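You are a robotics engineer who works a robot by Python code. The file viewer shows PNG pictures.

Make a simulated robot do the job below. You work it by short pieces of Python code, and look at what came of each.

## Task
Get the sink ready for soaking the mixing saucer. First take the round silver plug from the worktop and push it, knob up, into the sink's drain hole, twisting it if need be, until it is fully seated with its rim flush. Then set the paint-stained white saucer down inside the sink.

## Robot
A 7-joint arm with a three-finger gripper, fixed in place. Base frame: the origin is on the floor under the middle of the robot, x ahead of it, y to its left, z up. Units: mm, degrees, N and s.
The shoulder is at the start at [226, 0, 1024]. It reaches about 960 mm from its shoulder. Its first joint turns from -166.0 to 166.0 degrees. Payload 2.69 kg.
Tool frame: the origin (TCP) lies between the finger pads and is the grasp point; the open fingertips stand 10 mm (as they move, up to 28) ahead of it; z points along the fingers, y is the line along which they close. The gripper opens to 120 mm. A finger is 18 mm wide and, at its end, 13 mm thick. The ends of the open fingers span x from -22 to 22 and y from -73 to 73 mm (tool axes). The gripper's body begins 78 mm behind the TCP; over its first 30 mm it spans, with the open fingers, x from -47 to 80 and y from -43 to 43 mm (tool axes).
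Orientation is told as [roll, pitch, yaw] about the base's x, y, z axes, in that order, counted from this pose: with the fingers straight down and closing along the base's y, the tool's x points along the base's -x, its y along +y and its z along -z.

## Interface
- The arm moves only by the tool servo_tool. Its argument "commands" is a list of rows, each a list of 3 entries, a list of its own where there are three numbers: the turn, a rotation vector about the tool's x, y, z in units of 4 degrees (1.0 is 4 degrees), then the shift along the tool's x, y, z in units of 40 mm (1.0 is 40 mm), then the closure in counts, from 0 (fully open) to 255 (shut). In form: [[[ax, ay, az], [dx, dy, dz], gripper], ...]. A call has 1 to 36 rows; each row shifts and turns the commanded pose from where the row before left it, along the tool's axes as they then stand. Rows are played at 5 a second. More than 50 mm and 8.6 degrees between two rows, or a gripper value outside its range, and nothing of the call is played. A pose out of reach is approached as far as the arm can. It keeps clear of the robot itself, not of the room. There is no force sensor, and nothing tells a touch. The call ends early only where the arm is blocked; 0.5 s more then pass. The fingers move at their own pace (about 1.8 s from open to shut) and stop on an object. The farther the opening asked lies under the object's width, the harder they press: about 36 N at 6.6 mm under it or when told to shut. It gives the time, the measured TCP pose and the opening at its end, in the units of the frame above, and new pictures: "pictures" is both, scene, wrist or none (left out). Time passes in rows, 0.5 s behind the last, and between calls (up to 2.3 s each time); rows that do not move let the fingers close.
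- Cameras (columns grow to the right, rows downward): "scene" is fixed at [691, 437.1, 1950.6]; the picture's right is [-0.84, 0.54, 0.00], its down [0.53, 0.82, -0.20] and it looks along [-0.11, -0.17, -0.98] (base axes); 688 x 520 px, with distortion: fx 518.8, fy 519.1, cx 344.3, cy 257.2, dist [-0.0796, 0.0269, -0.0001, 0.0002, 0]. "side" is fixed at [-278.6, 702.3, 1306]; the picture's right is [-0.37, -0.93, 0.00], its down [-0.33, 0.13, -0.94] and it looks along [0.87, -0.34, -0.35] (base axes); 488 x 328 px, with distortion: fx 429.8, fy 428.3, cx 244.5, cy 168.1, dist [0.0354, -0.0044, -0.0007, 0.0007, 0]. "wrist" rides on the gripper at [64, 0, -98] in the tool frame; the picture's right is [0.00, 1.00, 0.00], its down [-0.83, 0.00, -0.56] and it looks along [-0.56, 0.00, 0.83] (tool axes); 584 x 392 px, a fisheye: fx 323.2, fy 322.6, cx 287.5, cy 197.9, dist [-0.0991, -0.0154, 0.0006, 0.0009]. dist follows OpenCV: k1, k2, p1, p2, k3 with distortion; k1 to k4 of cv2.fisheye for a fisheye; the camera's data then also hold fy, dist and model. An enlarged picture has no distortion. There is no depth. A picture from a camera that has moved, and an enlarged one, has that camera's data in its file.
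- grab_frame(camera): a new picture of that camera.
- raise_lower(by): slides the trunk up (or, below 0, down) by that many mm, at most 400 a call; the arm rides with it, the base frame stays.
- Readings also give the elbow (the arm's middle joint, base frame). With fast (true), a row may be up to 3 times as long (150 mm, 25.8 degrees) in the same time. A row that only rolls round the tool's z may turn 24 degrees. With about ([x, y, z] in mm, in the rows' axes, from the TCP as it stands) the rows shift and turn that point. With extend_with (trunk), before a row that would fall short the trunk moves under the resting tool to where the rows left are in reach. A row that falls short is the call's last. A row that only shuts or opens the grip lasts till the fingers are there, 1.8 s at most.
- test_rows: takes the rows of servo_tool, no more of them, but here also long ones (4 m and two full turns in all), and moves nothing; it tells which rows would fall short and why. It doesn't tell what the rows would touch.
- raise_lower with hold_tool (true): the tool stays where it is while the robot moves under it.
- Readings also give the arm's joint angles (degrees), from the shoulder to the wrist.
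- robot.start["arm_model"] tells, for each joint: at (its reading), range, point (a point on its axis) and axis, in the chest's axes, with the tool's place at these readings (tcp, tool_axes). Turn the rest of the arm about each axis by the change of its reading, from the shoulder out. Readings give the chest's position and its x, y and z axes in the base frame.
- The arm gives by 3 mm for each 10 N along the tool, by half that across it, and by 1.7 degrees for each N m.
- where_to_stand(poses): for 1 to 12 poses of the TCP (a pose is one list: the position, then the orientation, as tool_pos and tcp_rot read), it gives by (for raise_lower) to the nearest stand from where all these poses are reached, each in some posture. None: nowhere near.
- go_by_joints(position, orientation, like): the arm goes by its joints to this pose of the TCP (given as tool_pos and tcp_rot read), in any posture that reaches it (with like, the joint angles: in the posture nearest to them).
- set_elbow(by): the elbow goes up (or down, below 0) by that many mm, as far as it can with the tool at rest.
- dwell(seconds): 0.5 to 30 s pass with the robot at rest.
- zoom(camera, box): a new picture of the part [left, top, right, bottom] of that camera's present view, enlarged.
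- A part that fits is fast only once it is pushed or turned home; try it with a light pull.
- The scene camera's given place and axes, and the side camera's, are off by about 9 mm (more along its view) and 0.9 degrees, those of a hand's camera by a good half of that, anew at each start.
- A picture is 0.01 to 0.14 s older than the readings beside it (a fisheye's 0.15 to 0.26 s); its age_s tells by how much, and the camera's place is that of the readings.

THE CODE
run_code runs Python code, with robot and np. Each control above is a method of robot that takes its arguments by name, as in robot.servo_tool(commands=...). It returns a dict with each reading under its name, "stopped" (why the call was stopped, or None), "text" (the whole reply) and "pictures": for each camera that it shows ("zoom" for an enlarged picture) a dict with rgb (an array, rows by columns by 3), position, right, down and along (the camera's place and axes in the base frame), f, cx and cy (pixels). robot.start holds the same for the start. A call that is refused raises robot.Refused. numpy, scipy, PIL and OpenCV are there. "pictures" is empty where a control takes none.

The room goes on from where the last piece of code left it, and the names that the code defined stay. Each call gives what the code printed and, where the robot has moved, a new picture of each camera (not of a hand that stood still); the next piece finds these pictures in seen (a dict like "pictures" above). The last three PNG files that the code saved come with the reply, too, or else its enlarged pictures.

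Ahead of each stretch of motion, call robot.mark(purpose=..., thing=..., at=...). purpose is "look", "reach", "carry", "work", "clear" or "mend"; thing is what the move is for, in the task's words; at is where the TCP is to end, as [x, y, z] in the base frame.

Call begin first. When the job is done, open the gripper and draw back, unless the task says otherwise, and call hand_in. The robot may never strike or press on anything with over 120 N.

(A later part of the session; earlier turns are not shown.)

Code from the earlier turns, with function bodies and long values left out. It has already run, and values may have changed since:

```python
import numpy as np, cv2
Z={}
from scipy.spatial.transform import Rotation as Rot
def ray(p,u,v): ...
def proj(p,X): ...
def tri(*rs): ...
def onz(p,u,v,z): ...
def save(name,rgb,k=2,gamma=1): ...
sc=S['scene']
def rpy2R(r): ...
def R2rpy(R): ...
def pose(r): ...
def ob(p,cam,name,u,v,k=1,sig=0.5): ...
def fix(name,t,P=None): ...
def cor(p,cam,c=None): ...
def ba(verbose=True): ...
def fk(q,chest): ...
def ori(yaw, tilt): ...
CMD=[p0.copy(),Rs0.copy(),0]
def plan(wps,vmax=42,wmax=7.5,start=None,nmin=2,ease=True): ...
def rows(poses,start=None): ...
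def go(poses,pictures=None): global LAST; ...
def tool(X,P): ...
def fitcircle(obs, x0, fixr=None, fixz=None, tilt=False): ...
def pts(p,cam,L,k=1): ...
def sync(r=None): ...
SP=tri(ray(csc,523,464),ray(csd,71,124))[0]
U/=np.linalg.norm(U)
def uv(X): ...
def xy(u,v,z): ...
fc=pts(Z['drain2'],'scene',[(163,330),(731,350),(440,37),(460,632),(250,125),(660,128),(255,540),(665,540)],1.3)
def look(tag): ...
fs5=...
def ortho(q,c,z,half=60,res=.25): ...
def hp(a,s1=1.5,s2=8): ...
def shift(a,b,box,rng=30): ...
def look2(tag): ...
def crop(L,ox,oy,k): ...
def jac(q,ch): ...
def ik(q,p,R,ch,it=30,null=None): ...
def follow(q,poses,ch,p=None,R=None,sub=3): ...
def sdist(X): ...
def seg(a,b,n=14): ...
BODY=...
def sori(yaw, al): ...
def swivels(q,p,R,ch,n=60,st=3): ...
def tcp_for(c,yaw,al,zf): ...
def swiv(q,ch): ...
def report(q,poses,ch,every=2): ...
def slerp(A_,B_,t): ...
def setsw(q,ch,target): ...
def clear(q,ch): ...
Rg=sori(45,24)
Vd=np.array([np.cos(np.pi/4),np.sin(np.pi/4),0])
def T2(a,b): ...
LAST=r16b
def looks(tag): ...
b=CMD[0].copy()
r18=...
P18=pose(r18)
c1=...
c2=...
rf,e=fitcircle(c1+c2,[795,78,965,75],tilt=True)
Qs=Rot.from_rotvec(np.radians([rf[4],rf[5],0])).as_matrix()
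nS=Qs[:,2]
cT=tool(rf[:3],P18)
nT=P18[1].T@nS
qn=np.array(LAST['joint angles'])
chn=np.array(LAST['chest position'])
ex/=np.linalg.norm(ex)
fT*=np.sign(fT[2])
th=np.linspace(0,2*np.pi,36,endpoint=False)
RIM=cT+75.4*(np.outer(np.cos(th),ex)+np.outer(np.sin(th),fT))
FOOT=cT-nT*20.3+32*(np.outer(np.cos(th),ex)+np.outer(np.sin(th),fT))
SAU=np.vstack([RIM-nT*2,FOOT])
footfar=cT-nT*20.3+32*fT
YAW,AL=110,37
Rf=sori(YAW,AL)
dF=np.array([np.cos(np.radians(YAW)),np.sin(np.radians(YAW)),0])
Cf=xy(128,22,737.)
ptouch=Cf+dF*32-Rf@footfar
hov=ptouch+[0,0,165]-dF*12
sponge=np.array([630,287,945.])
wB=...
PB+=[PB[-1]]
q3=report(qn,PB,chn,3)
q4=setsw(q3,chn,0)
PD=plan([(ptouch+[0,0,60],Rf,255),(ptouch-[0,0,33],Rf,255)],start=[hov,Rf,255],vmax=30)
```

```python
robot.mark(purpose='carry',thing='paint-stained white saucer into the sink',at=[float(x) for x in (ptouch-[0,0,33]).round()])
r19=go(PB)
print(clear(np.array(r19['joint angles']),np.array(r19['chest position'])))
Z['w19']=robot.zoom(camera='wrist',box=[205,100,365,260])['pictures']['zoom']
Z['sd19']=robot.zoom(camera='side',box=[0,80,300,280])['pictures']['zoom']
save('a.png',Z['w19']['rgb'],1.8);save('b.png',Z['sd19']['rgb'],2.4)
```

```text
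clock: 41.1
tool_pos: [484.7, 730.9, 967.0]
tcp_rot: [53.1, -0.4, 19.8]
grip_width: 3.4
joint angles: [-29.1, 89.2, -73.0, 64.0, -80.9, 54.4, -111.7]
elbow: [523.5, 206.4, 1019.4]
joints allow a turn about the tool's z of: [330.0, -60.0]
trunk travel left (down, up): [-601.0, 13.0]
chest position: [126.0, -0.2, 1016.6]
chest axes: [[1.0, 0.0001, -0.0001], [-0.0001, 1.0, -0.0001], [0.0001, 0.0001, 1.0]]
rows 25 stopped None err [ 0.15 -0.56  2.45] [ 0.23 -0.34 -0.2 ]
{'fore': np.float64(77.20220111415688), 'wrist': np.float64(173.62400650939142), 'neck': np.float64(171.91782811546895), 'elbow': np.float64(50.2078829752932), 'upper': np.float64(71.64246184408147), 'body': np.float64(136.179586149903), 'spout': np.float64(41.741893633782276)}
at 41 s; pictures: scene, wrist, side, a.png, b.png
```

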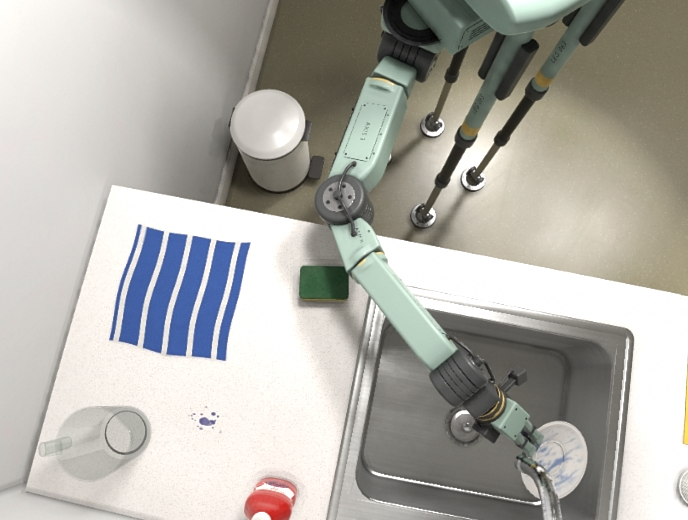

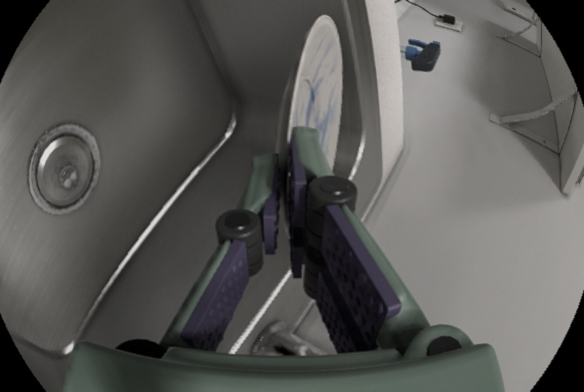

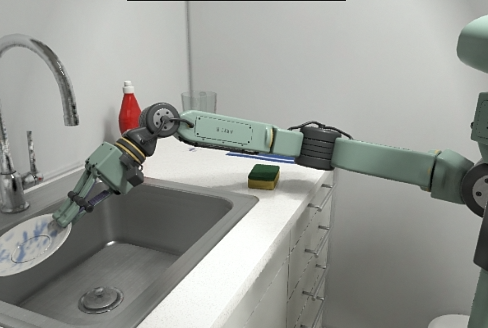

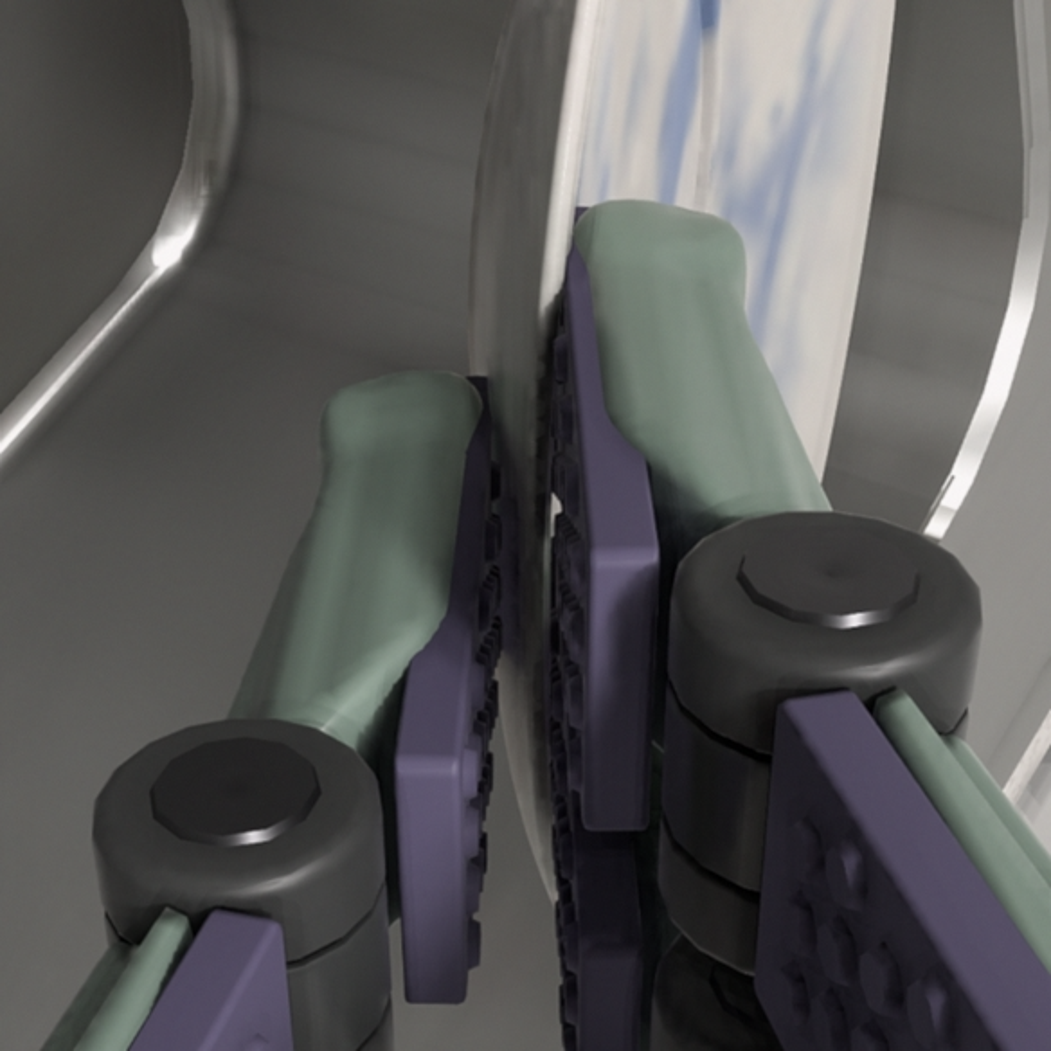

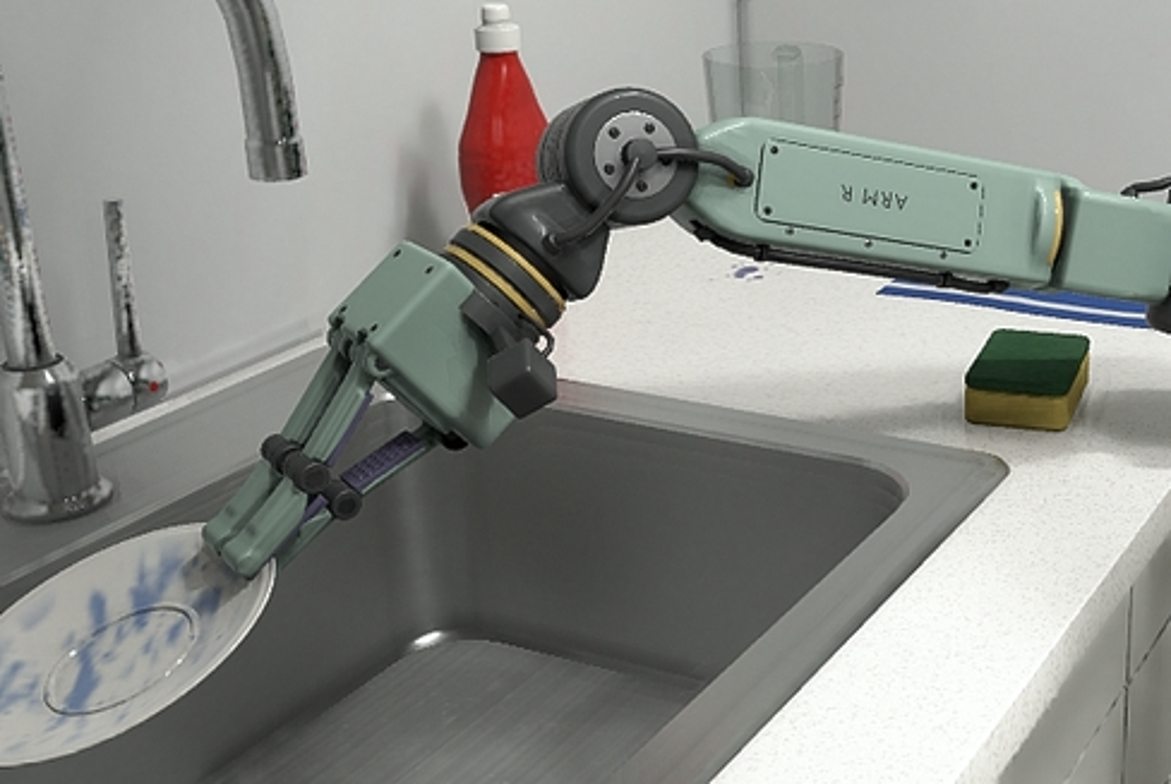

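```python
r20=robot.set_elbow(by=170);LAST=r20;print(r20['text'])
qn=np.array(r20['joint angles']);chn=np.array(r20['chest position']);print(swiv(qn,chn),clear(qn,chn))
sync()
PD=plan([(ptouch+[0,0,60],Rf,255),(ptouch-[0,0,33],Rf,255)],vmax=30);_=report(qn,PD,chn,1)
print(robot.test_rows(commands=rows(PD))['text'])
```

```text
clock: 43.2
tool_pos: [485.2, 731.0, 967.4]
tcp_rot: [53.1, -0.4, 19.8]
grip_width: 3.4
joint angles: [-36.9, 122.1, -133.0, 63.7, 6.0, 33.2, -150.4]
elbow: [464.5, 212.1, 1182.2]
trunk travel left (down, up): [-593.0, 21.0]
chest position: [126.5, -0.2, 1015.0]
chest axes: [[1.0, 0.0, -0.0003], [0.0, 1.0, -0.0001], [0.0003, 0.0001, 1.0]]
38.777419594460966 {'fore': np.float64(183.58994391684342), 'wrist': np.float64(173.88407557022953), 'neck': np.float64(173.06338065532677), 'elbow': np.float64(217.95547553168927), 'upper': np.float64(233.27739066337858), 'body': np.float64(137.37220897587991), 'spout': np.float64(41.003568717998284)}
0 [ 54. -15. 958.] [ -37.  121. -133.   64.    6.   32. -151.] e0.0 sw39 spout 50 fore 175
1 [ 57. -14. 935.] [ -37.  119. -133.   64.    6.   31. -152.] e0.0 sw40 spout 65 fore 157
2 [ 61. -12. 905.] [ -38.  116. -133.   64.    5.   29. -154.] e0.0 sw41 spout 88 fore 133
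3 [ 64. -11. 875.] [ -38.  113. -133.   64.    5.   27. -156.] e0.0 sw42 body 95 fore 110
4 [ 64. -11. 845.] [ -38.  110. -132.   63.    5.   25. -158.] e0.0 sw44 fore 87 fore 87
5 [ 64. -11. 815.] [ -38.  107. -132.   62.    4.   24. -160.] e0.0 sw46 fore 64 fore 64
6 [ 64. -11. 789.] [ -38.  104. -132.   61.    4.   23. -162.] e0.0 sw47 fore 45 fore 45
7 [ 64. -11. 773.] [ -38.  102. -131.   61.    3.   22. -163.] e0.0 sw48 fore 33 fore 33
8 [ 64. -11. 767.] [ -38.  101. -131.   60.    3.   22. -163.] e0.0 sw48 fore 28 fore 28
every row is in reach
at 43 s; pictures: scene, wrist, side
```

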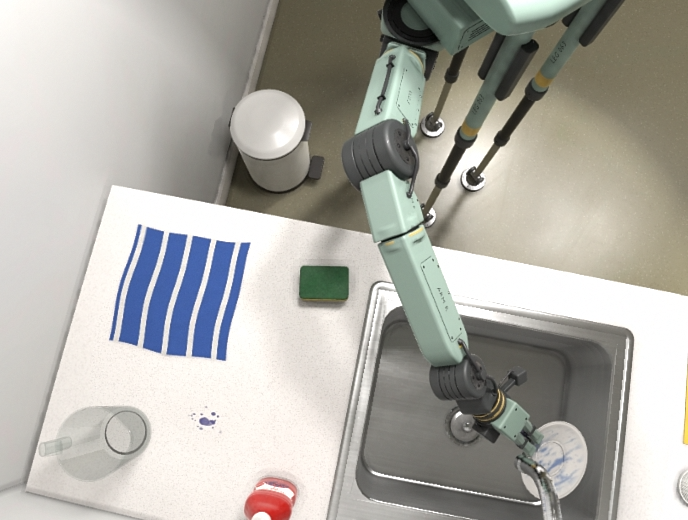

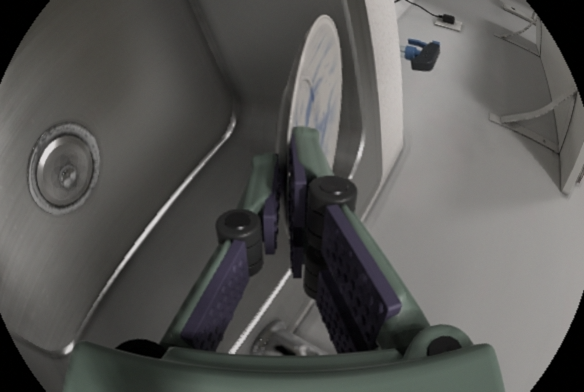

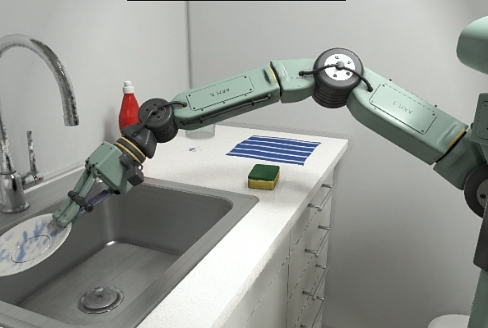

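```python
PD=plan([(ptouch+[0,0,70],Rf,255),(ptouch+[0,0,10],Rf,255)],vmax=30);PD+=[PD[-1]]*2
r21=go(PD)
def state(r):
    q=np.array(r['joint angles']);ch=np.array(r['chest position']);p,R=pose(r)
    print({k:round(v) for k,v in clear(q,ch).items()},'sw',round(swiv(q,ch)),'foot',uv(p+R@footfar),'thumb tip',uv(p+R@[0,-r['grip_width']/2,27]))
state(r21)
def looks2(tag):
    Z['w'+tag]=robot.zoom(camera='wrist',box=[120,0,420,300])['pictures']['zoom']
    Z['sd'+tag]=robot.zoom(camera='side',box=[0,150,265,328])['pictures']['zoom']
    Z['sc'+tag]=robot.zoom(camera='scene',box=[425,370,585,490])['pictures']['zoom']
    save('a.png',Z['w'+tag]['rgb'],1.8,.8);save('b.png',Z['sd'+tag]['rgb'],2.4);save('c.png',Z['sc'+tag]['rgb'],1.5)
looks2('21')
```

```text
clock: 45.2
tool_pos: [477.3, 743.7, 810.4]
tcp_rot: [53.0, 0.2, 20.3]
grip_width: 3.4
joint angles: [-34.8, 100.9, -122.1, 61.6, -17.0, 24.7, -147.3]
elbow: [501.4, 229.6, 1065.3]
joints allow a turn about the tool's z of: [350.0, -40.0]
trunk travel left (down, up): [-599.0, 14.0]
chest position: [125.8, 0.4, 1018.4]
chest axes: [[1.0, 0.0, 0.0], [0.0, 1.0, -0.0001], [0.0, 0.0001, 1.0]]
rows 10 stopped None err [-3.14  0.97  0.85] [-0.07  0.19  0.3 ]
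{'fore': 51, 'wrist': 77, 'neck': 90, 'elbow': 96, 'upper': 128, 'body': 83, 'spout': 164} sw 57 foot [160.22  33.35 747.84] thumb tip [ 85.44  -4.07 792.79]
at 45 s; pictures: scene, wrist, side, a.png, b.png, c.png
```

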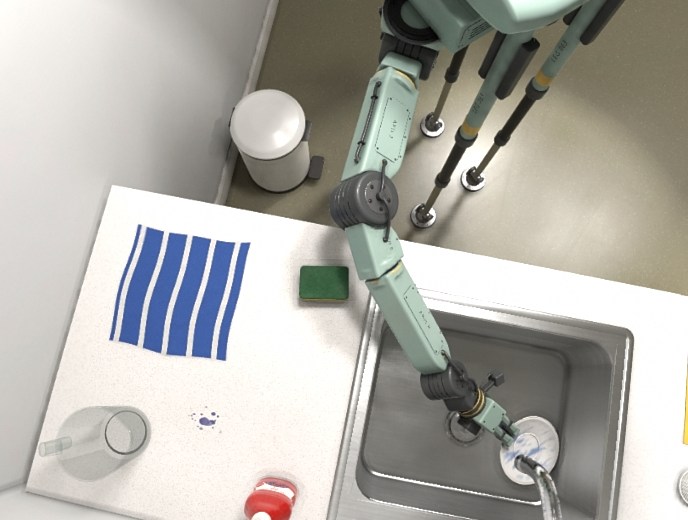

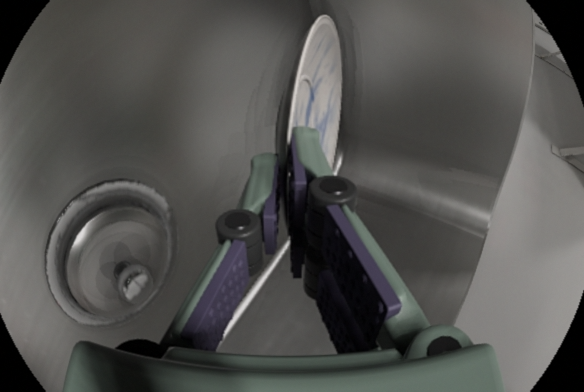

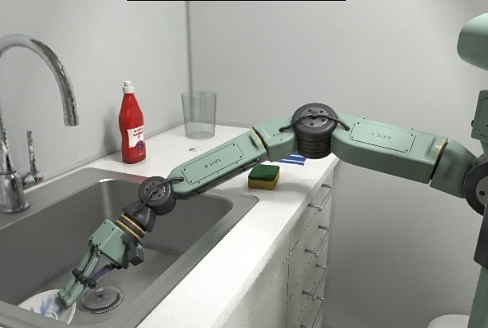

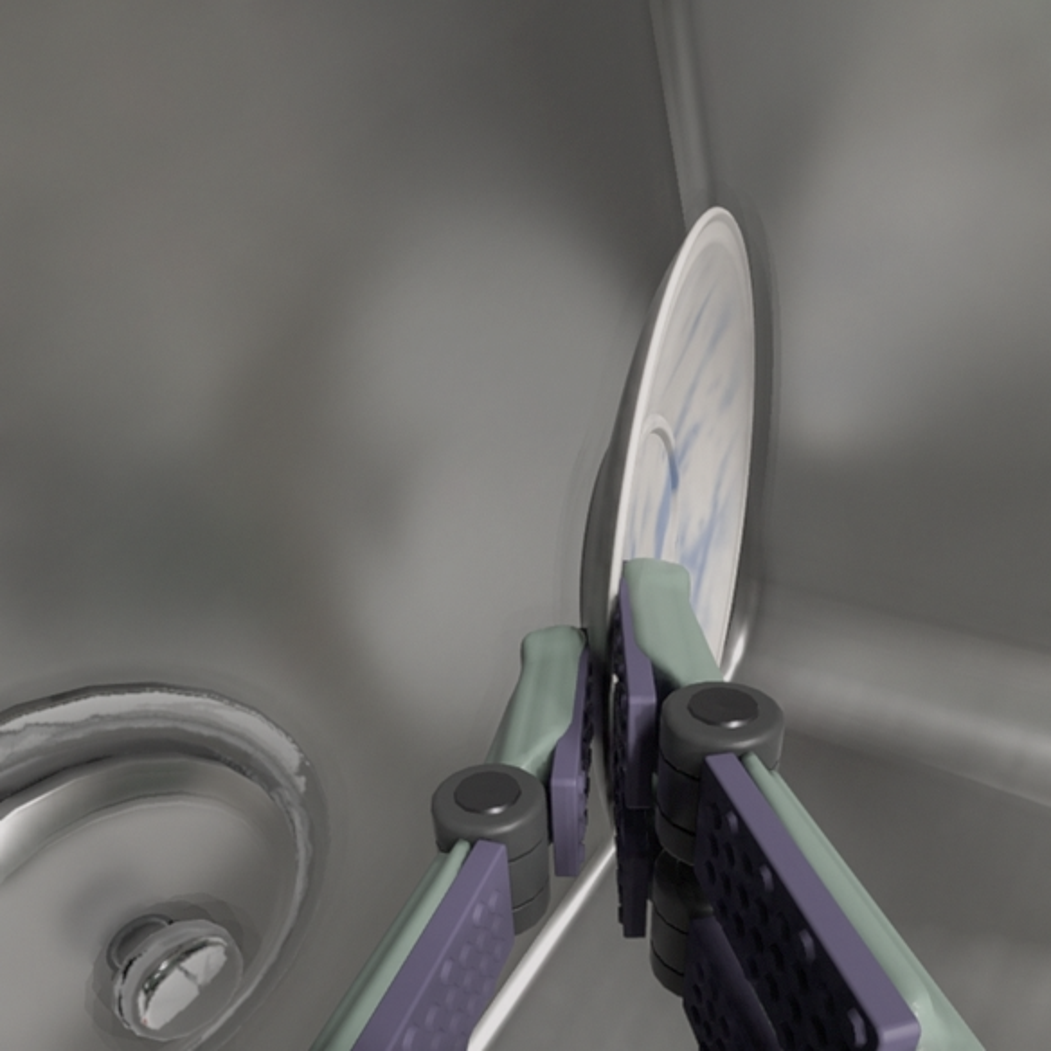

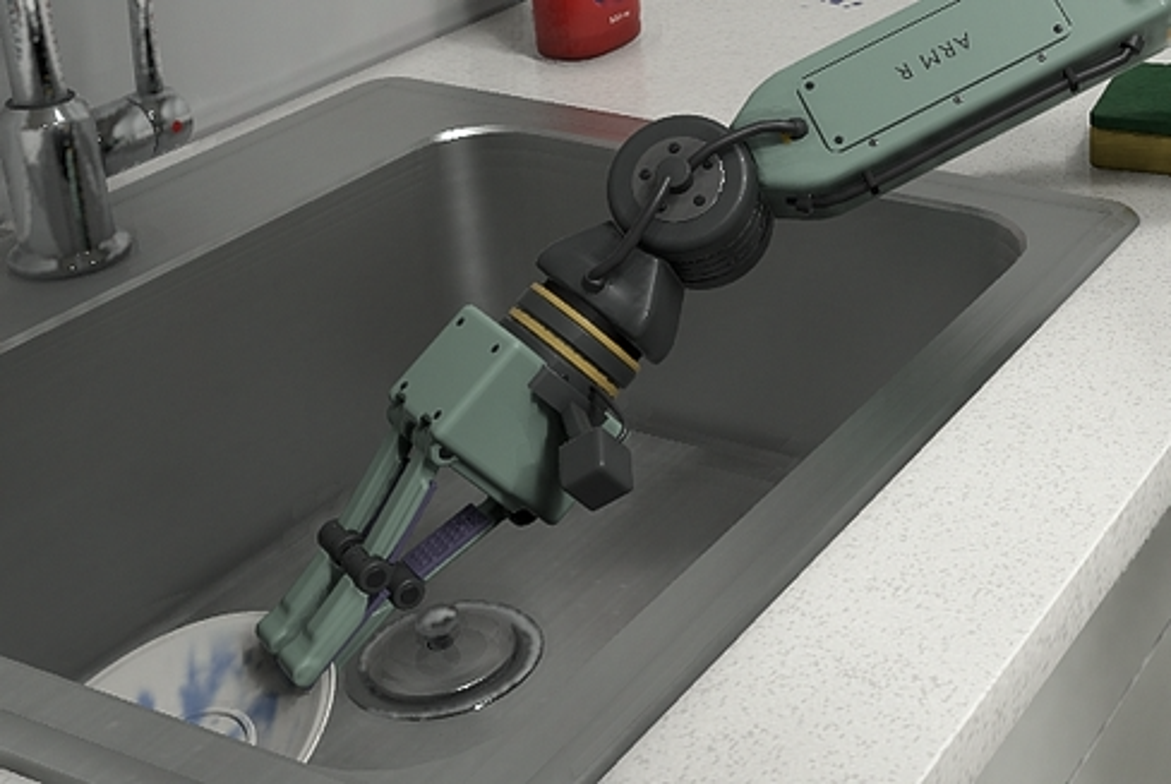

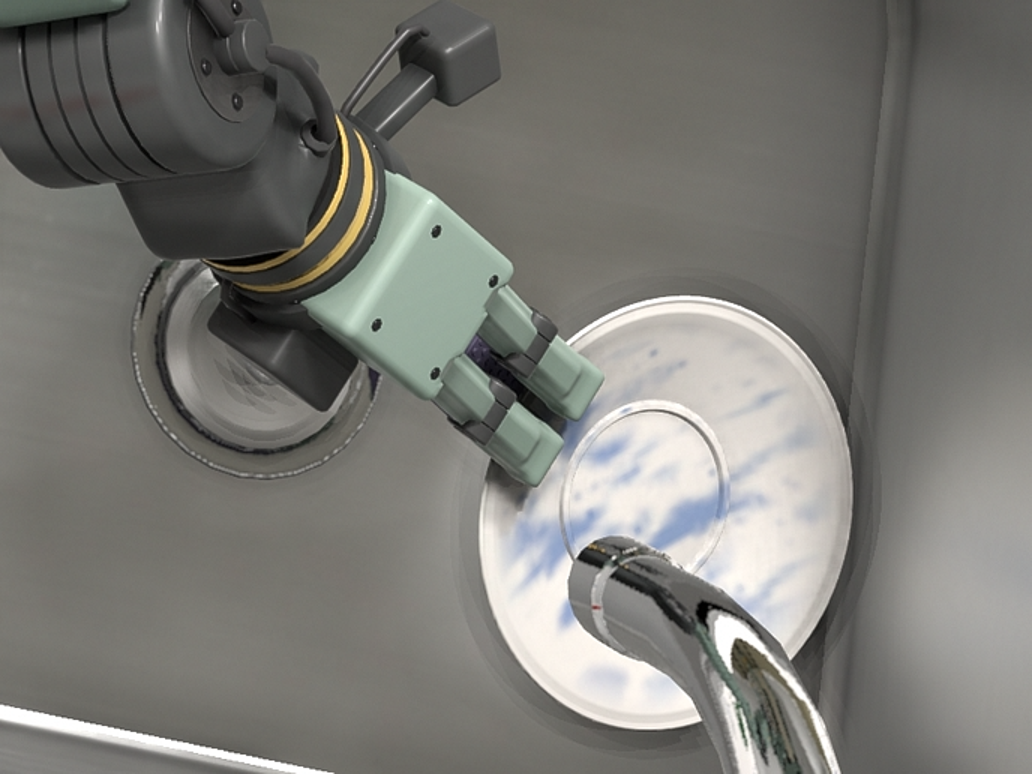

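```python
d1=pts(Z['sc21'],'scene',[(479,520),(490,460),(600,315),(680,296),(760,318),(825,385),(852,480),(840,570),(800,650),(660,730),(590,718),(530,672),(492,595)],1.5)
d2=pts(Z['sd21'],'side',[(88,683),(140,646),(200,620),(262,611),(335,680),(328,720),(306,765)],2.4)
rf2,e=fitcircle(d1+d2,[455,812,780,75,-15,-5][:4],fixr=75.0,tilt=True);print(rf2,e)
n2=Rot.from_rotvec(np.radians([rf2[4],rf2[5],0])).as_matrix()[:,2];print('lean',np.degrees(np.arccos(n2[2])))
f2=dF-n2*(dF@n2);f2/=np.linalg.norm(f2);print('foot far edge (fixed cams)',uv(rf2[:3]-n2*20.3+32*f2),'model rim centre',pose(r21)[0]+pose(r21)[1]@cT)
print('flange (fixed cams)',fitcircle(fs5+fc,[534,705,738,45]))
qn=np.array(r21['joint angles']);chn=np.array(r21['chest position']);p21=pose(r21)[0]
PE=[(p21-[0,0,z],Rf,255) for z in (15,30,45)]
report(qn,PE,chn,1)
for tg in (45,38):
    qq=setsw(qn,chn,tg);print(tg,swiv(qq,chn),fk(qq,chn)[2][3]-fk(qn,chn)[2][3]);report(qq,PE,chn,2)
```

```text
[453.21 821.74 777.12  75.   -17.91  -6.98] 0.56
lean 19.216668157938404
foot far edge (fixed cams) [160.15  35.82 747.42] model rim centre [451.79 819.99 777.4 ]
flange (fixed cams) (array([532.95, 706.11, 737.5 ,  45.63]), 0.58)
0 [ 67. -13. 795.] [ -35.  100. -122.   62.  -17.   23. -148.] e0.0 sw57 fore 42 fore 42
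1 [ 67. -13. 780.] [ -35.   98. -122.   61.  -18.   23. -149.] e0.0 sw58 fore 30 fore 30
2 [ 67. -13. 765.] [ -35.   96. -122.   60.  -18.   22. -150.] e0.0 sw59 fore 17 fore 17
45 45.09505310532796 [-15.96  11.9   24.17]
0 [ 67. -13. 795.] [ -39.  104. -133.   62.    6.   23. -163.] e0.0 sw46 fore 50 fore 50
2 [ 67. -13. 765.] [ -39.  101. -132.   60.    5.   22. -165.] e0.0 sw48 fore 28 fore 28
38 38.030019829036476 [-27.7   20.02  36.69]
0 [ 67. -13. 795.] [ -41.  107. -139.   62.   20.   24. -171.] e0.0 sw39 fore 53 fore 53
2 [ 67. -13. 765.] [ -41.  103. -138.   60.   17.   22. -172.] e0.0 sw42 fore 31 fore 31
at 45 s; pictures: none, as the robot has not moved
```

```python
r22=robot.set_elbow(by=35);LAST=r22;print(r22['text']);state(r22)
p22,R22=pose(r22);print(p22-CMD[0])
b=CMD[0].copy()
dz0=(p22+R22@footfar)[2]-736.7;print('gap',dz0)
PP=[(b-[0,0,dz0*f],Rf,255) for f in (.45,.8,1.0,1.0)]
t0_=PP[-1][0];G1=226
PP+=[(t0_,Rf,G1)]
def rimpt(dl): a=np.radians(dl);return np.array([-107.4*np.cos(a)+18.5*np.sin(a),107.4*np.sin(a)+18.5*np.cos(a)])
for f in (.1,.28,.48,.68,.85,.96,1,1,1):
    dlt=rimpt(19.2*(1-f))-rimpt(19.2)+f*np.array([-1.3,6.2])
    PP.append((t0_+dF*dlt[0]+[0,0,dlt[1]],Rf,G1))
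qn=np.array(r22['joint angles']);chn=np.array(r22['chest position'])
qe=follow(qn,PP,chn)[-1][0];ce=clear(qe,chn);print(PP[-1][0],ce)
if ce['fore']>22:
    r23=go(PP);state(r23);looks2('23')
```

```text
clock: 46.4
tool_pos: [477.2, 743.6, 810.2]
tcp_rot: [53.0, 0.2, 20.3]
grip_width: 3.4
joint angles: [-39.5, 106.2, -135.3, 61.5, 11.1, 24.1, -165.1]
elbow: [479.6, 243.7, 1098.1]
trunk travel left (down, up): [-599.0, 14.0]
chest position: [125.7, 0.7, 1023.1]
chest axes: [[1.0, 0.0, -0.0002], [0.0, 1.0, -0.0001], [0.0002, 0.0001, 1.0]]
{'fore': 63, 'wrist': 79, 'neck': 92, 'elbow': 128, 'upper': 160, 'body': 85, 'spout': 162} sw 43 foot [160.22  33.21 747.64] thumb tip [ 85.44  -4.21 792.59]
[-3.24  0.87  0.65]
gap 10.939347642249345
[485.01 730.18 770.52] {'fore': np.float64(31.456214321317063), 'wrist': np.float64(58.54183819728965), 'neck': np.float64(71.54183819728965), 'elbow': np.float64(104.68888705990582), 'upper': np.float64(139.94058135917996), 'body': np.float64(46.12122569592657), 'spout': np.float64(201.809496353462)}
clock: 49.7
tool_pos: [481.5, 730.8, 770.8]
tcp_rot: [53.1, 0.4, 20.2]
grip_width: 14.2
joint angles: [-34.1, 98.6, -125.1, 62.9, -10.0, 22.0, -155.5]
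elbow: [507.6, 227.3, 1055.6]
joints allow a turn about the tool's z of: [360.0, -40.0]
trunk travel left (down, up): [-599.0, 14.0]
chest position: [126.9, 0.5, 1021.7]
chest axes: [[1.0, 0.0, 0.0], [0.0, 1.0, 0.0], [0.0, 0.0, 1.0]]
rows 14 stopped None err [-3.51  0.62  0.28] [-0.04  0.41  0.2 ]
{'fore': 21, 'wrist': 59, 'neck': 72, 'elbow': 83, 'upper': 119, 'body': 45, 'spout': 202} sw 55 foot [148.25  27.19 708.41] thumb tip [ 70.47 -11.64 748.91]
at 50 s; pictures: scene, wrist, side, a.png, b.png, c.png
```

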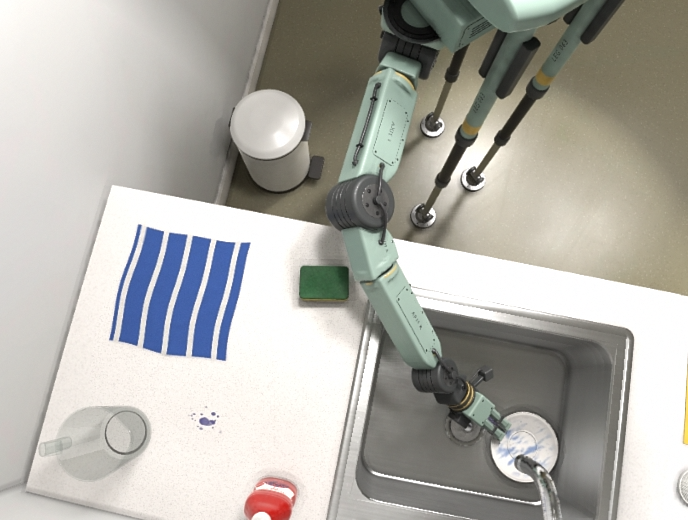

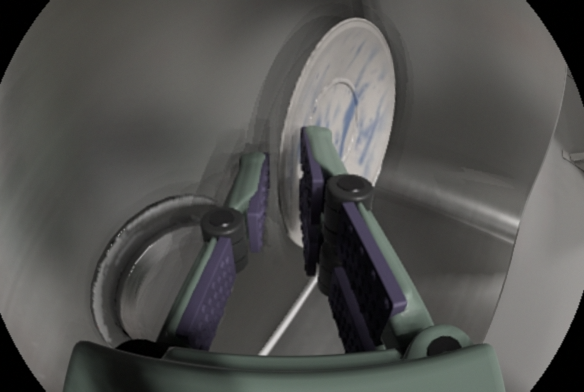

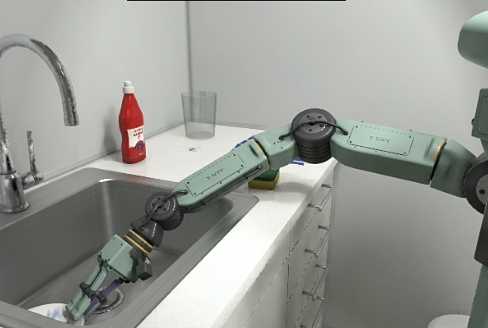

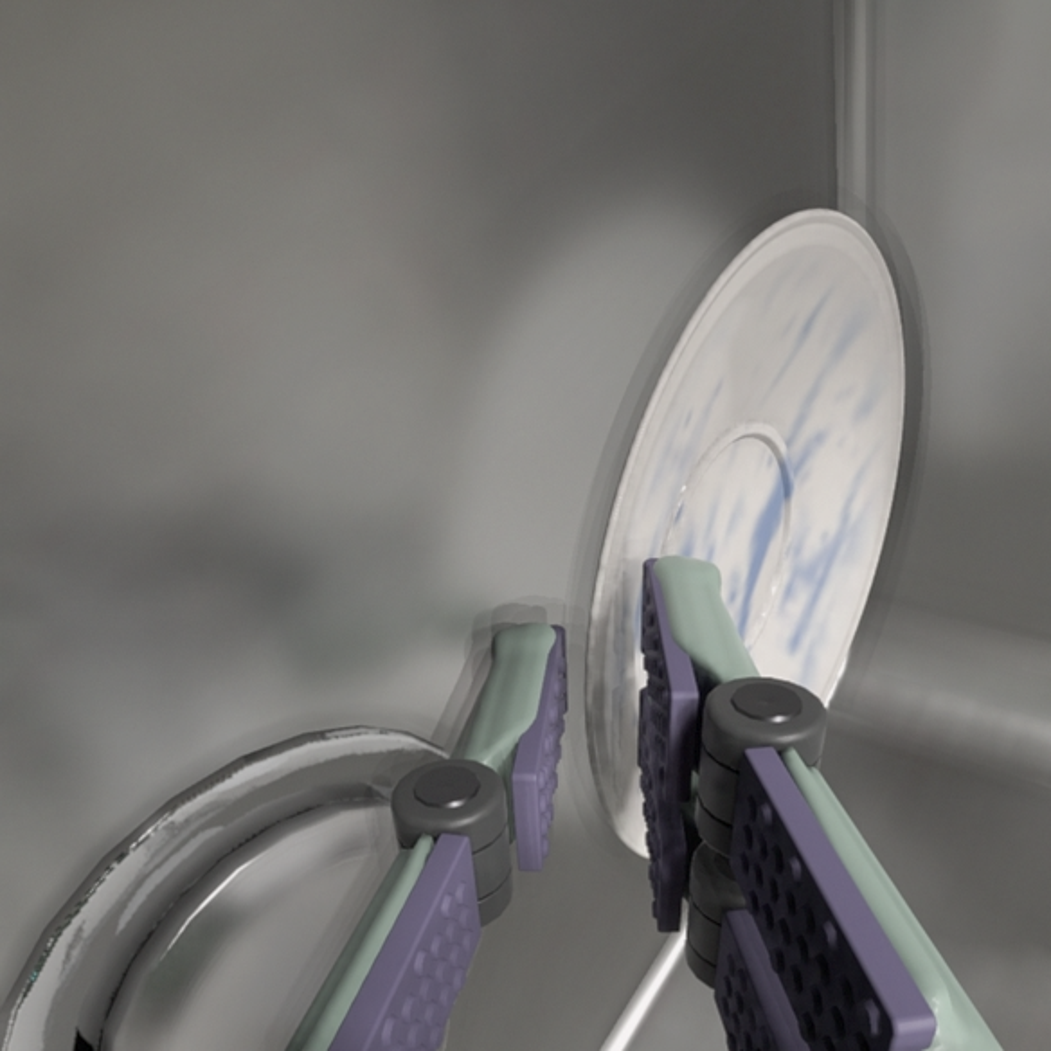

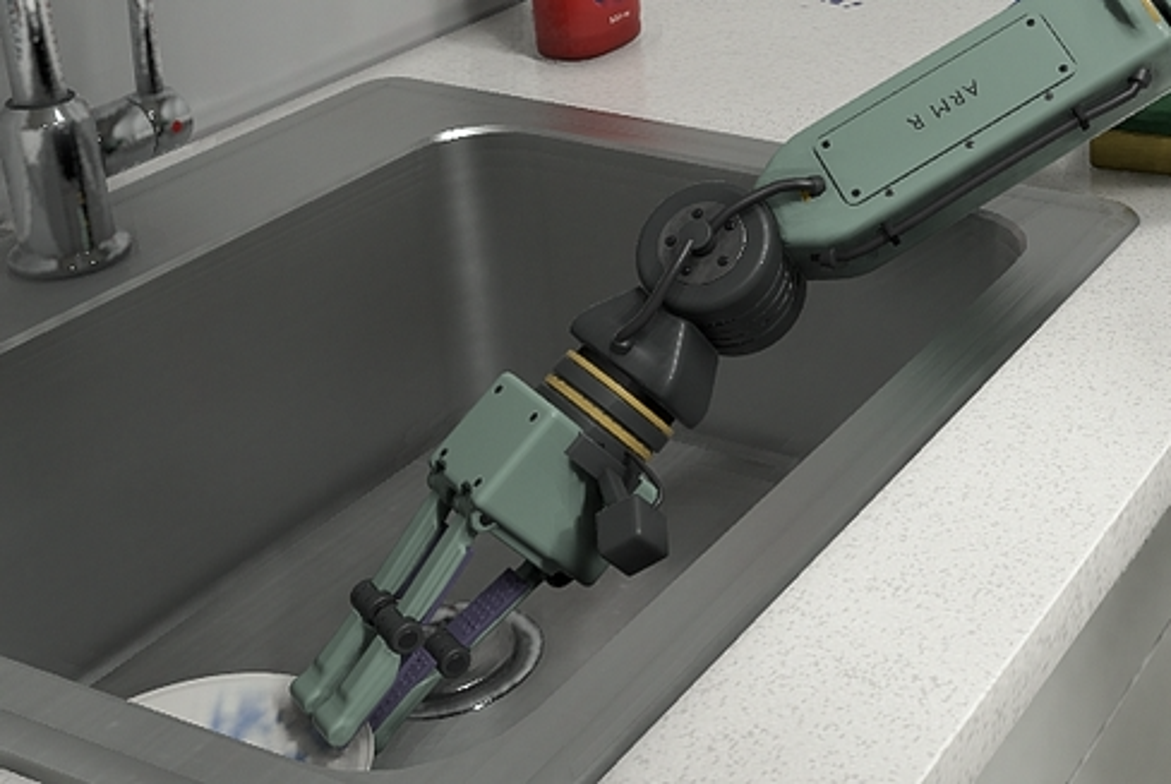

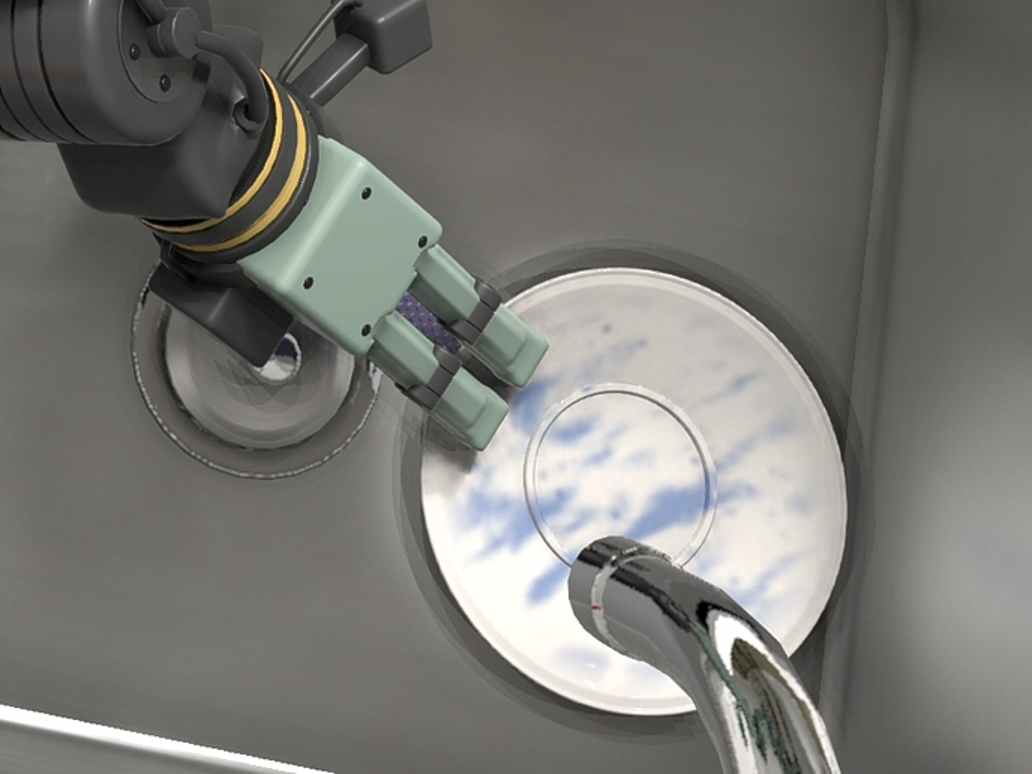

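```python
b=CMD[0].copy();zt=Rf[:,2]
qn=np.array(r23['joint angles']);chn=np.array(r23['chest position'])
pend=xy(-45,-165,1040);Rend=sori(98,37)
w=[(b-zt*22+[0,0,1],Rf,G1),(b-zt*45+[0,0,45],Rf,G1),(xy(-15,-80,930),sori(105,37),120),(pend,Rend,0)]
PR=[(b-zt*4,Rf,G1),(b-zt*12+[0,0,.5],Rf,G1)]+plan(w,start=[b-zt*12+[0,0,.5],Rf,G1],vmax=34);PR+=[PR[-1]]*3
report(qn,PR,chn,1)
tr=robot.test_rows(commands=rows(PR))['text'];print(tr)
ok=min(min(clear(q,chn).values()) for q,e in follow(qn,PR,chn))>18 and 'every row' in tr
if ok:
    robot.mark(purpose='clear',thing='paint-stained white saucer',at=[float(x) for x in pend.round()])
    r24=go(PR)
    Z['scF']=robot.zoom(camera='scene',box=[425,370,585,490])['pictures']['zoom']
    Z['scFp']=robot.zoom(camera='scene',box=[437,402,493,448])['pictures']['zoom']
    Z['sdF']=robot.zoom(camera='side',box=[15,255,135,328])['pictures']['zoom']
    save('a.png',Z['scF']['rgb'],1.5);save('b.png',Z['scFp']['rgb'],1.3,.7);save('c.png',Z['sdF']['rgb'],2.4)
```

```text
0 [ 49. -18. 773.] [ -33.   99. -125.   64.  -10.   21. -155.] e0.0 sw55 fore 22 fore 22
1 [ 43. -21. 778.] [ -32.  100. -125.   66.  -10.   21. -155.] e0.0 sw55 fore 23 fore 23
2 [ 35. -24. 786.] [ -31.  102. -125.   68.  -10.   21. -155.] e0.0 sw54 fore 24 fore 24
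3 [ 26. -28. 812.] [ -29.  105. -125.   71.   -9.   21. -154.] e0.0 sw53 fore 39 fore 39
4 [ 18. -34. 848.] [ -27.  110. -124.   74.   -8.   22. -152.] e0.0 sw51 wrist 56 fore 64
5 [  6. -48. 879.] [ -24.  115. -124.   81.   -7.   20. -149.] e0.0 sw49 body 60 fore 85
6 [ -6. -66. 909.] [ -21.  121. -123.   87.   -6.   18. -147.] e0.0 sw46 body 59 fore 106
7 [-18. -85. 938.] [ -16.  124. -119.   93.  -10.   16. -139.] e9.6 sw47 body 62 fore 121
8 [ -27. -105.  967.] [ -10.  124. -110.   98.  -33.   18. -116.] e8.7 sw52 body 73 fore 146
9 [ -35. -127.  996.] [  -4.  124. -101.  103.  -52.   21.  -97.] e1.3 sw57 body 97 fore 179
10 [ -41. -147. 1020.] [  1. 124. -94. 106. -61.  25. -86.] e0.1 sw60 body 120 fore 204
11 [ -44. -160. 1035.] [  3. 124. -90. 109. -65.  27. -81.] e0.0 sw61 body 135 fore 224
12 [ -45. -165. 1040.] [  4. 124. -89. 109. -66.  28. -79.] e0.0 sw62 body 141 fore 229
13 [ -45. -165. 1040.] [  4. 124. -89. 109. -66.  28. -79.] e0.0 sw62 body 141 fore 229
14 [ -45. -165. 1040.] [  4. 124. -89. 109. -66.  28. -79.] e0.0 sw62 body 141 fore 229
15 [ -45. -165. 1040.] [  4. 124. -89. 109. -66.  28. -79.] e0.0 sw62 body 141 fore 229
every row is in reach
clock: 53.0
tool_pos: [450.0, 557.6, 1040.5]
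tcp_rot: [53.0, 0.3, 8.2]
grip_width: 120.1
joint angles: [3.6, 123.8, -89.2, 108.9, -64.6, 27.6, -80.7]
elbow: [525.2, 16.7, 1227.3]
joints allow a turn about the tool's z of: [250.0, -100.0]
trunk travel left (down, up): [-599.0, 14.0]
chest position: [125.5, -0.8, 1023.6]
chest axes: [[1.0, 0.0, 0.0], [0.0, 1.0, 0.0], [0.0, 0.0, 1.0]]
rows 16 stopped None err [1.13 0.72 0.5 ] [-0.04  0.3   0.2 ]
at 53 s; pictures: scene, wrist, side, a.png, b.png, c.png
```

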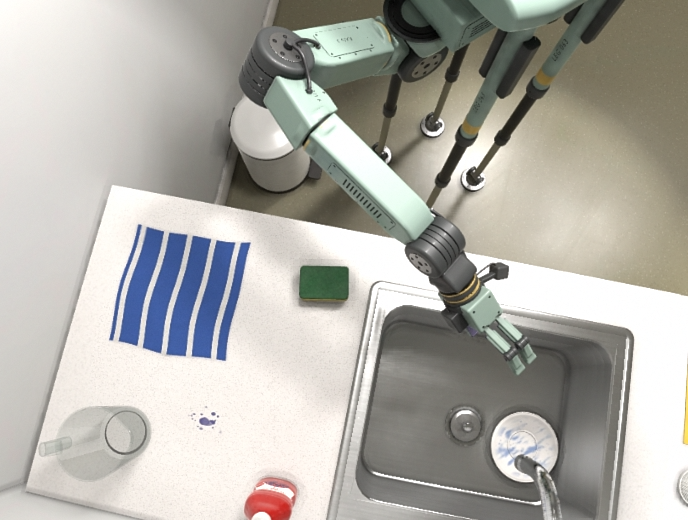

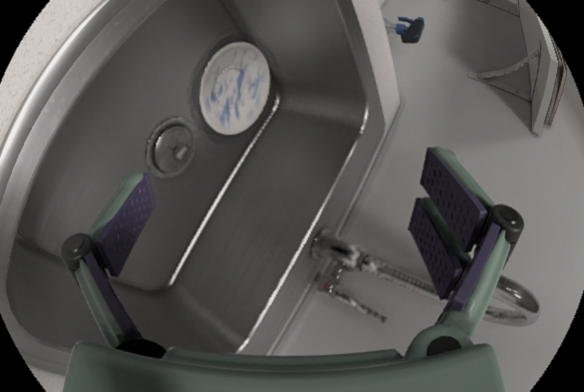

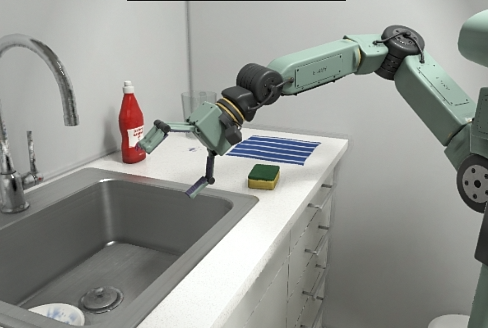

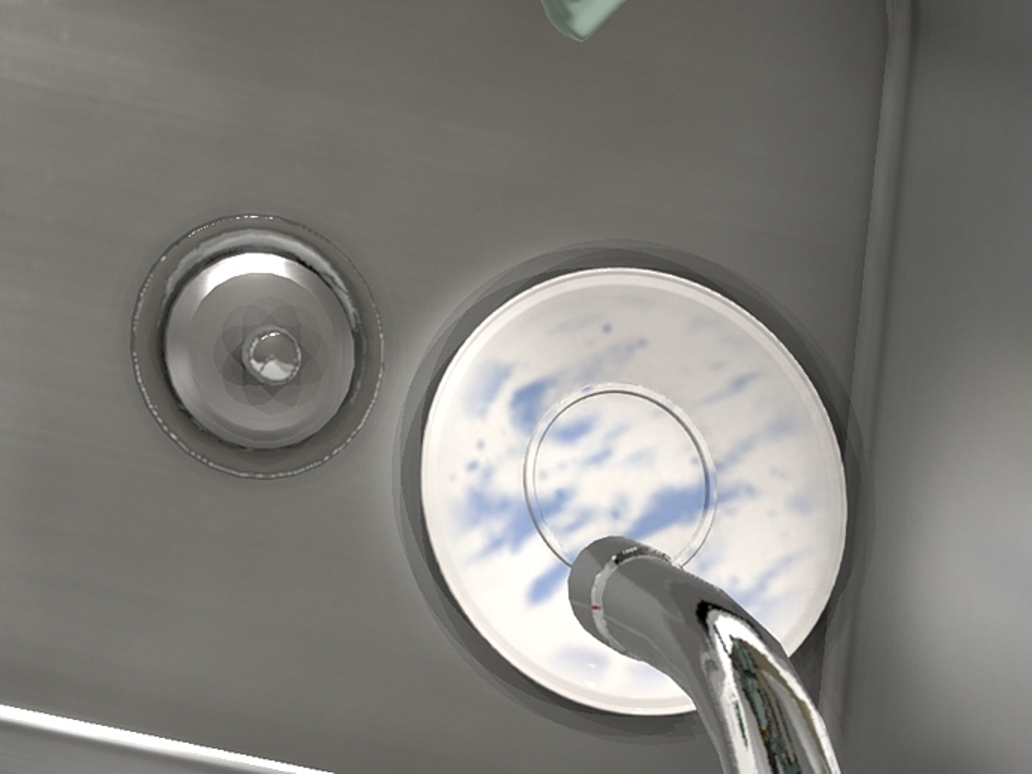

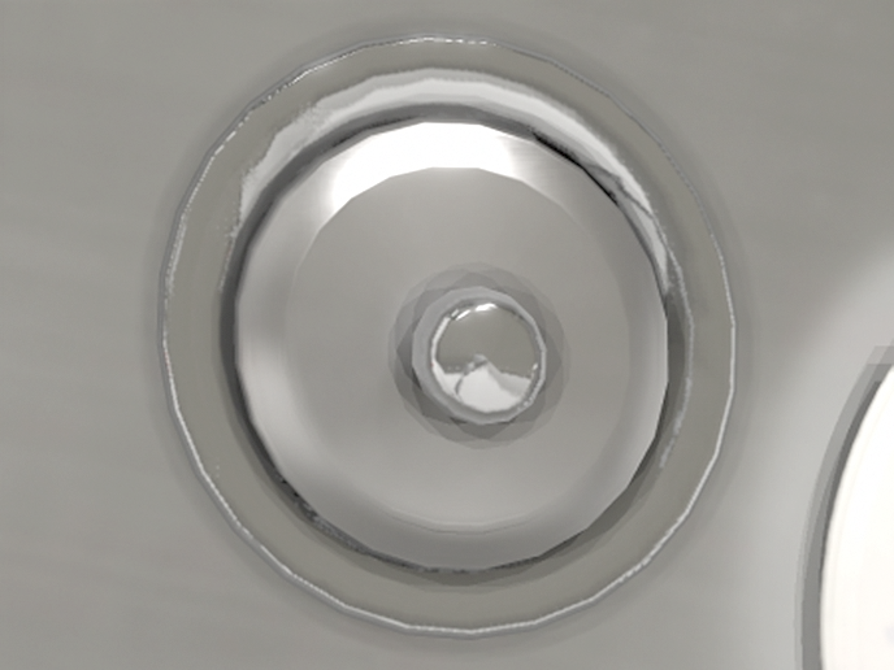

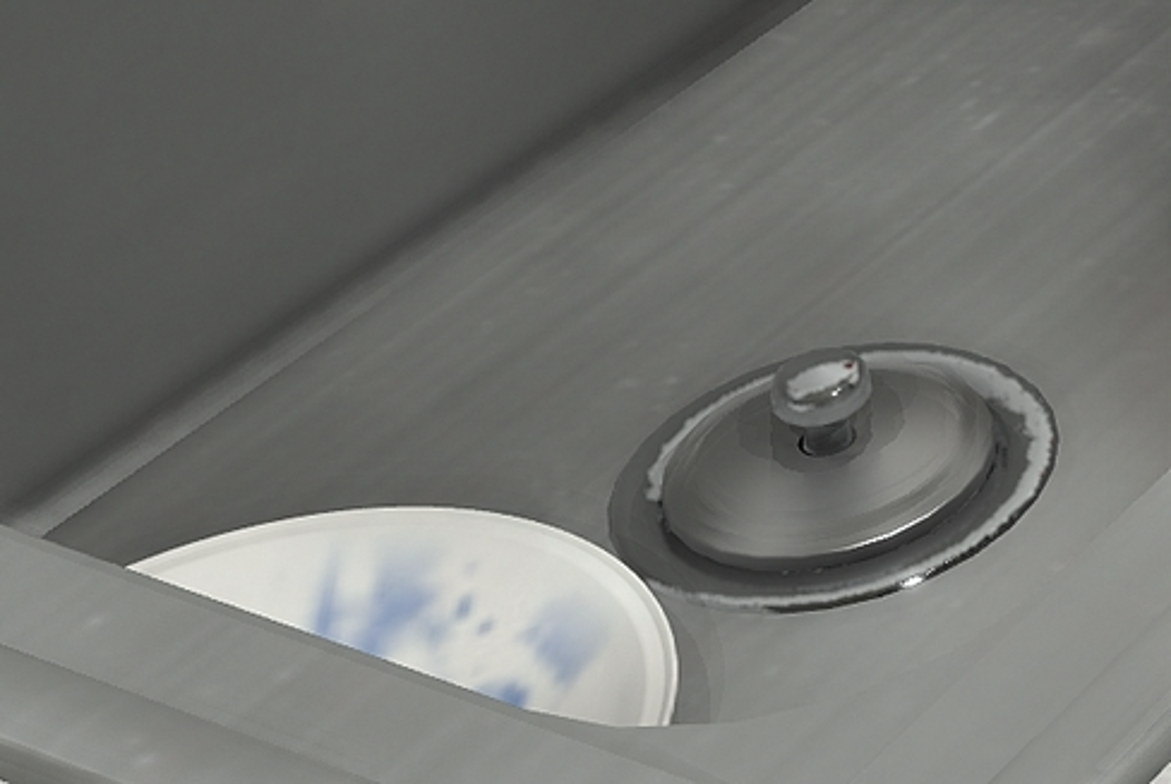

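```python
pp=pts(Z['scFp'],'scene',[(238,340),(668,350),(430,122),(485,124),(460,571),(300,170),(590,178),(300,500),(610,505)],1.3)
pq=pts(Z['sdF'],'side',[(663,500),(994,430),(900,538),(790,558),(700,545),(960,495),(690,435),(950,378)],2.4)
fq=pts(Z['sdF'],'side',[(608,525),(1058,435),(890,342),(780,612),(920,585),(690,400),(1000,365),(1020,515)],2.4)
a=fitcircle(fc+fq,[534,705,738,45]);b_=fitcircle(pp+pq,[534,705,741,34],tilt=True);print('flange',a,'plug rim top',b_)
s1=pts(Z['scF'],'scene',[(421,490),(847,500),(620,267),(640,715),(480,325),(770,330),(500,650),(800,640)],1.5)
s2=pts(Z['sdF'],'side',[(128,568),(250,524),(400,505),(540,522),(640,580),(678,670),(672,720)],2.4)
print('saucer',fitcircle(s1+s2,[455,812,757,75],tilt=True))
now=robot.grab_frame(camera='scene')['pictures']['scene']['rgb']
for n,bx in dict(sponge=(296,262,352,304),towel=(106,300,232,364),soap=(245,475,300,510),jug=(45,400,155,480)).items():
    print(n,shift(sc['rgb'],now,bx,6))
```

```text
flange (array([533.05, 706.21, 737.9 ,  45.43]), 0.59) plug rim top (array([534.59, 707.04, 740.23,  34.02,   0.45,   0.75]), 0.29)
saucer (array([454.76, 814.29, 758.24,  74.75,   0.26,   0.16]), 0.3)
sponge (0, 0, 0.97)
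towel (0, 0, 1.0)
soap (0, 0, 1.0)
jug (0, 0, 1.0)
at 53 s; pictures: none, as the robot has not moved
```

```python
kn=tri(ray(*pts(Z['scFp'],'scene',[(484,358)],1.3)[0]),ray(*pts(Z['sdp'],'side',[(370,169)],1.6)[0]))
st=tri(ray(*pts(Z['drain2'],'scene',[(451,334.5)],1.3)[0]),ray(*pts(Z['sdrain2'],'side',[(483,305)],2)[0]))
dk=tri(ray(*pts(Z['drain2'],'scene',[(448,333.5)],1.3)[0]),ray(*pts(Z['sdrain2'],'side',[(483,323.5)],2)[0]))
print(kn,st,dk)
for z in (740.5,741.3,742): print(z,fitcircle(pp,[534,705,741,34],fixz=z)[0],fitcircle(pq,[534,705,741,34],fixz=z)[0])
print(fitcircle(fc,[534,705,741,45],fixz=738)[0],fitcircle(fq,[534,705,741,45],fixz=737.5)[0])
```

```text
(array([534. , 707. , 758.7]), [0.5, 0.5]) (array([533.6, 706.2, 739. ]), [0.2, 0.2]) (array([533.6, 706.4, 736.5]), [0.1, 0.1])
740.5 [534.63 707.13 741.    34.13] [534.25 706.87 741.    33.73]
741.3 [534.73 706.95 741.    34.11] [533.1  706.88 741.    33.68]
742 [534.82 706.79 741.    34.09] [532.09 706.89 741.    33.64]
[533.11 706.32 741.    45.08] [533.62 706.19 741.    46.01]
at 53 s; pictures: none, as the robot has not moved
```

Request:
hand_in()

```text
Handed in.
```

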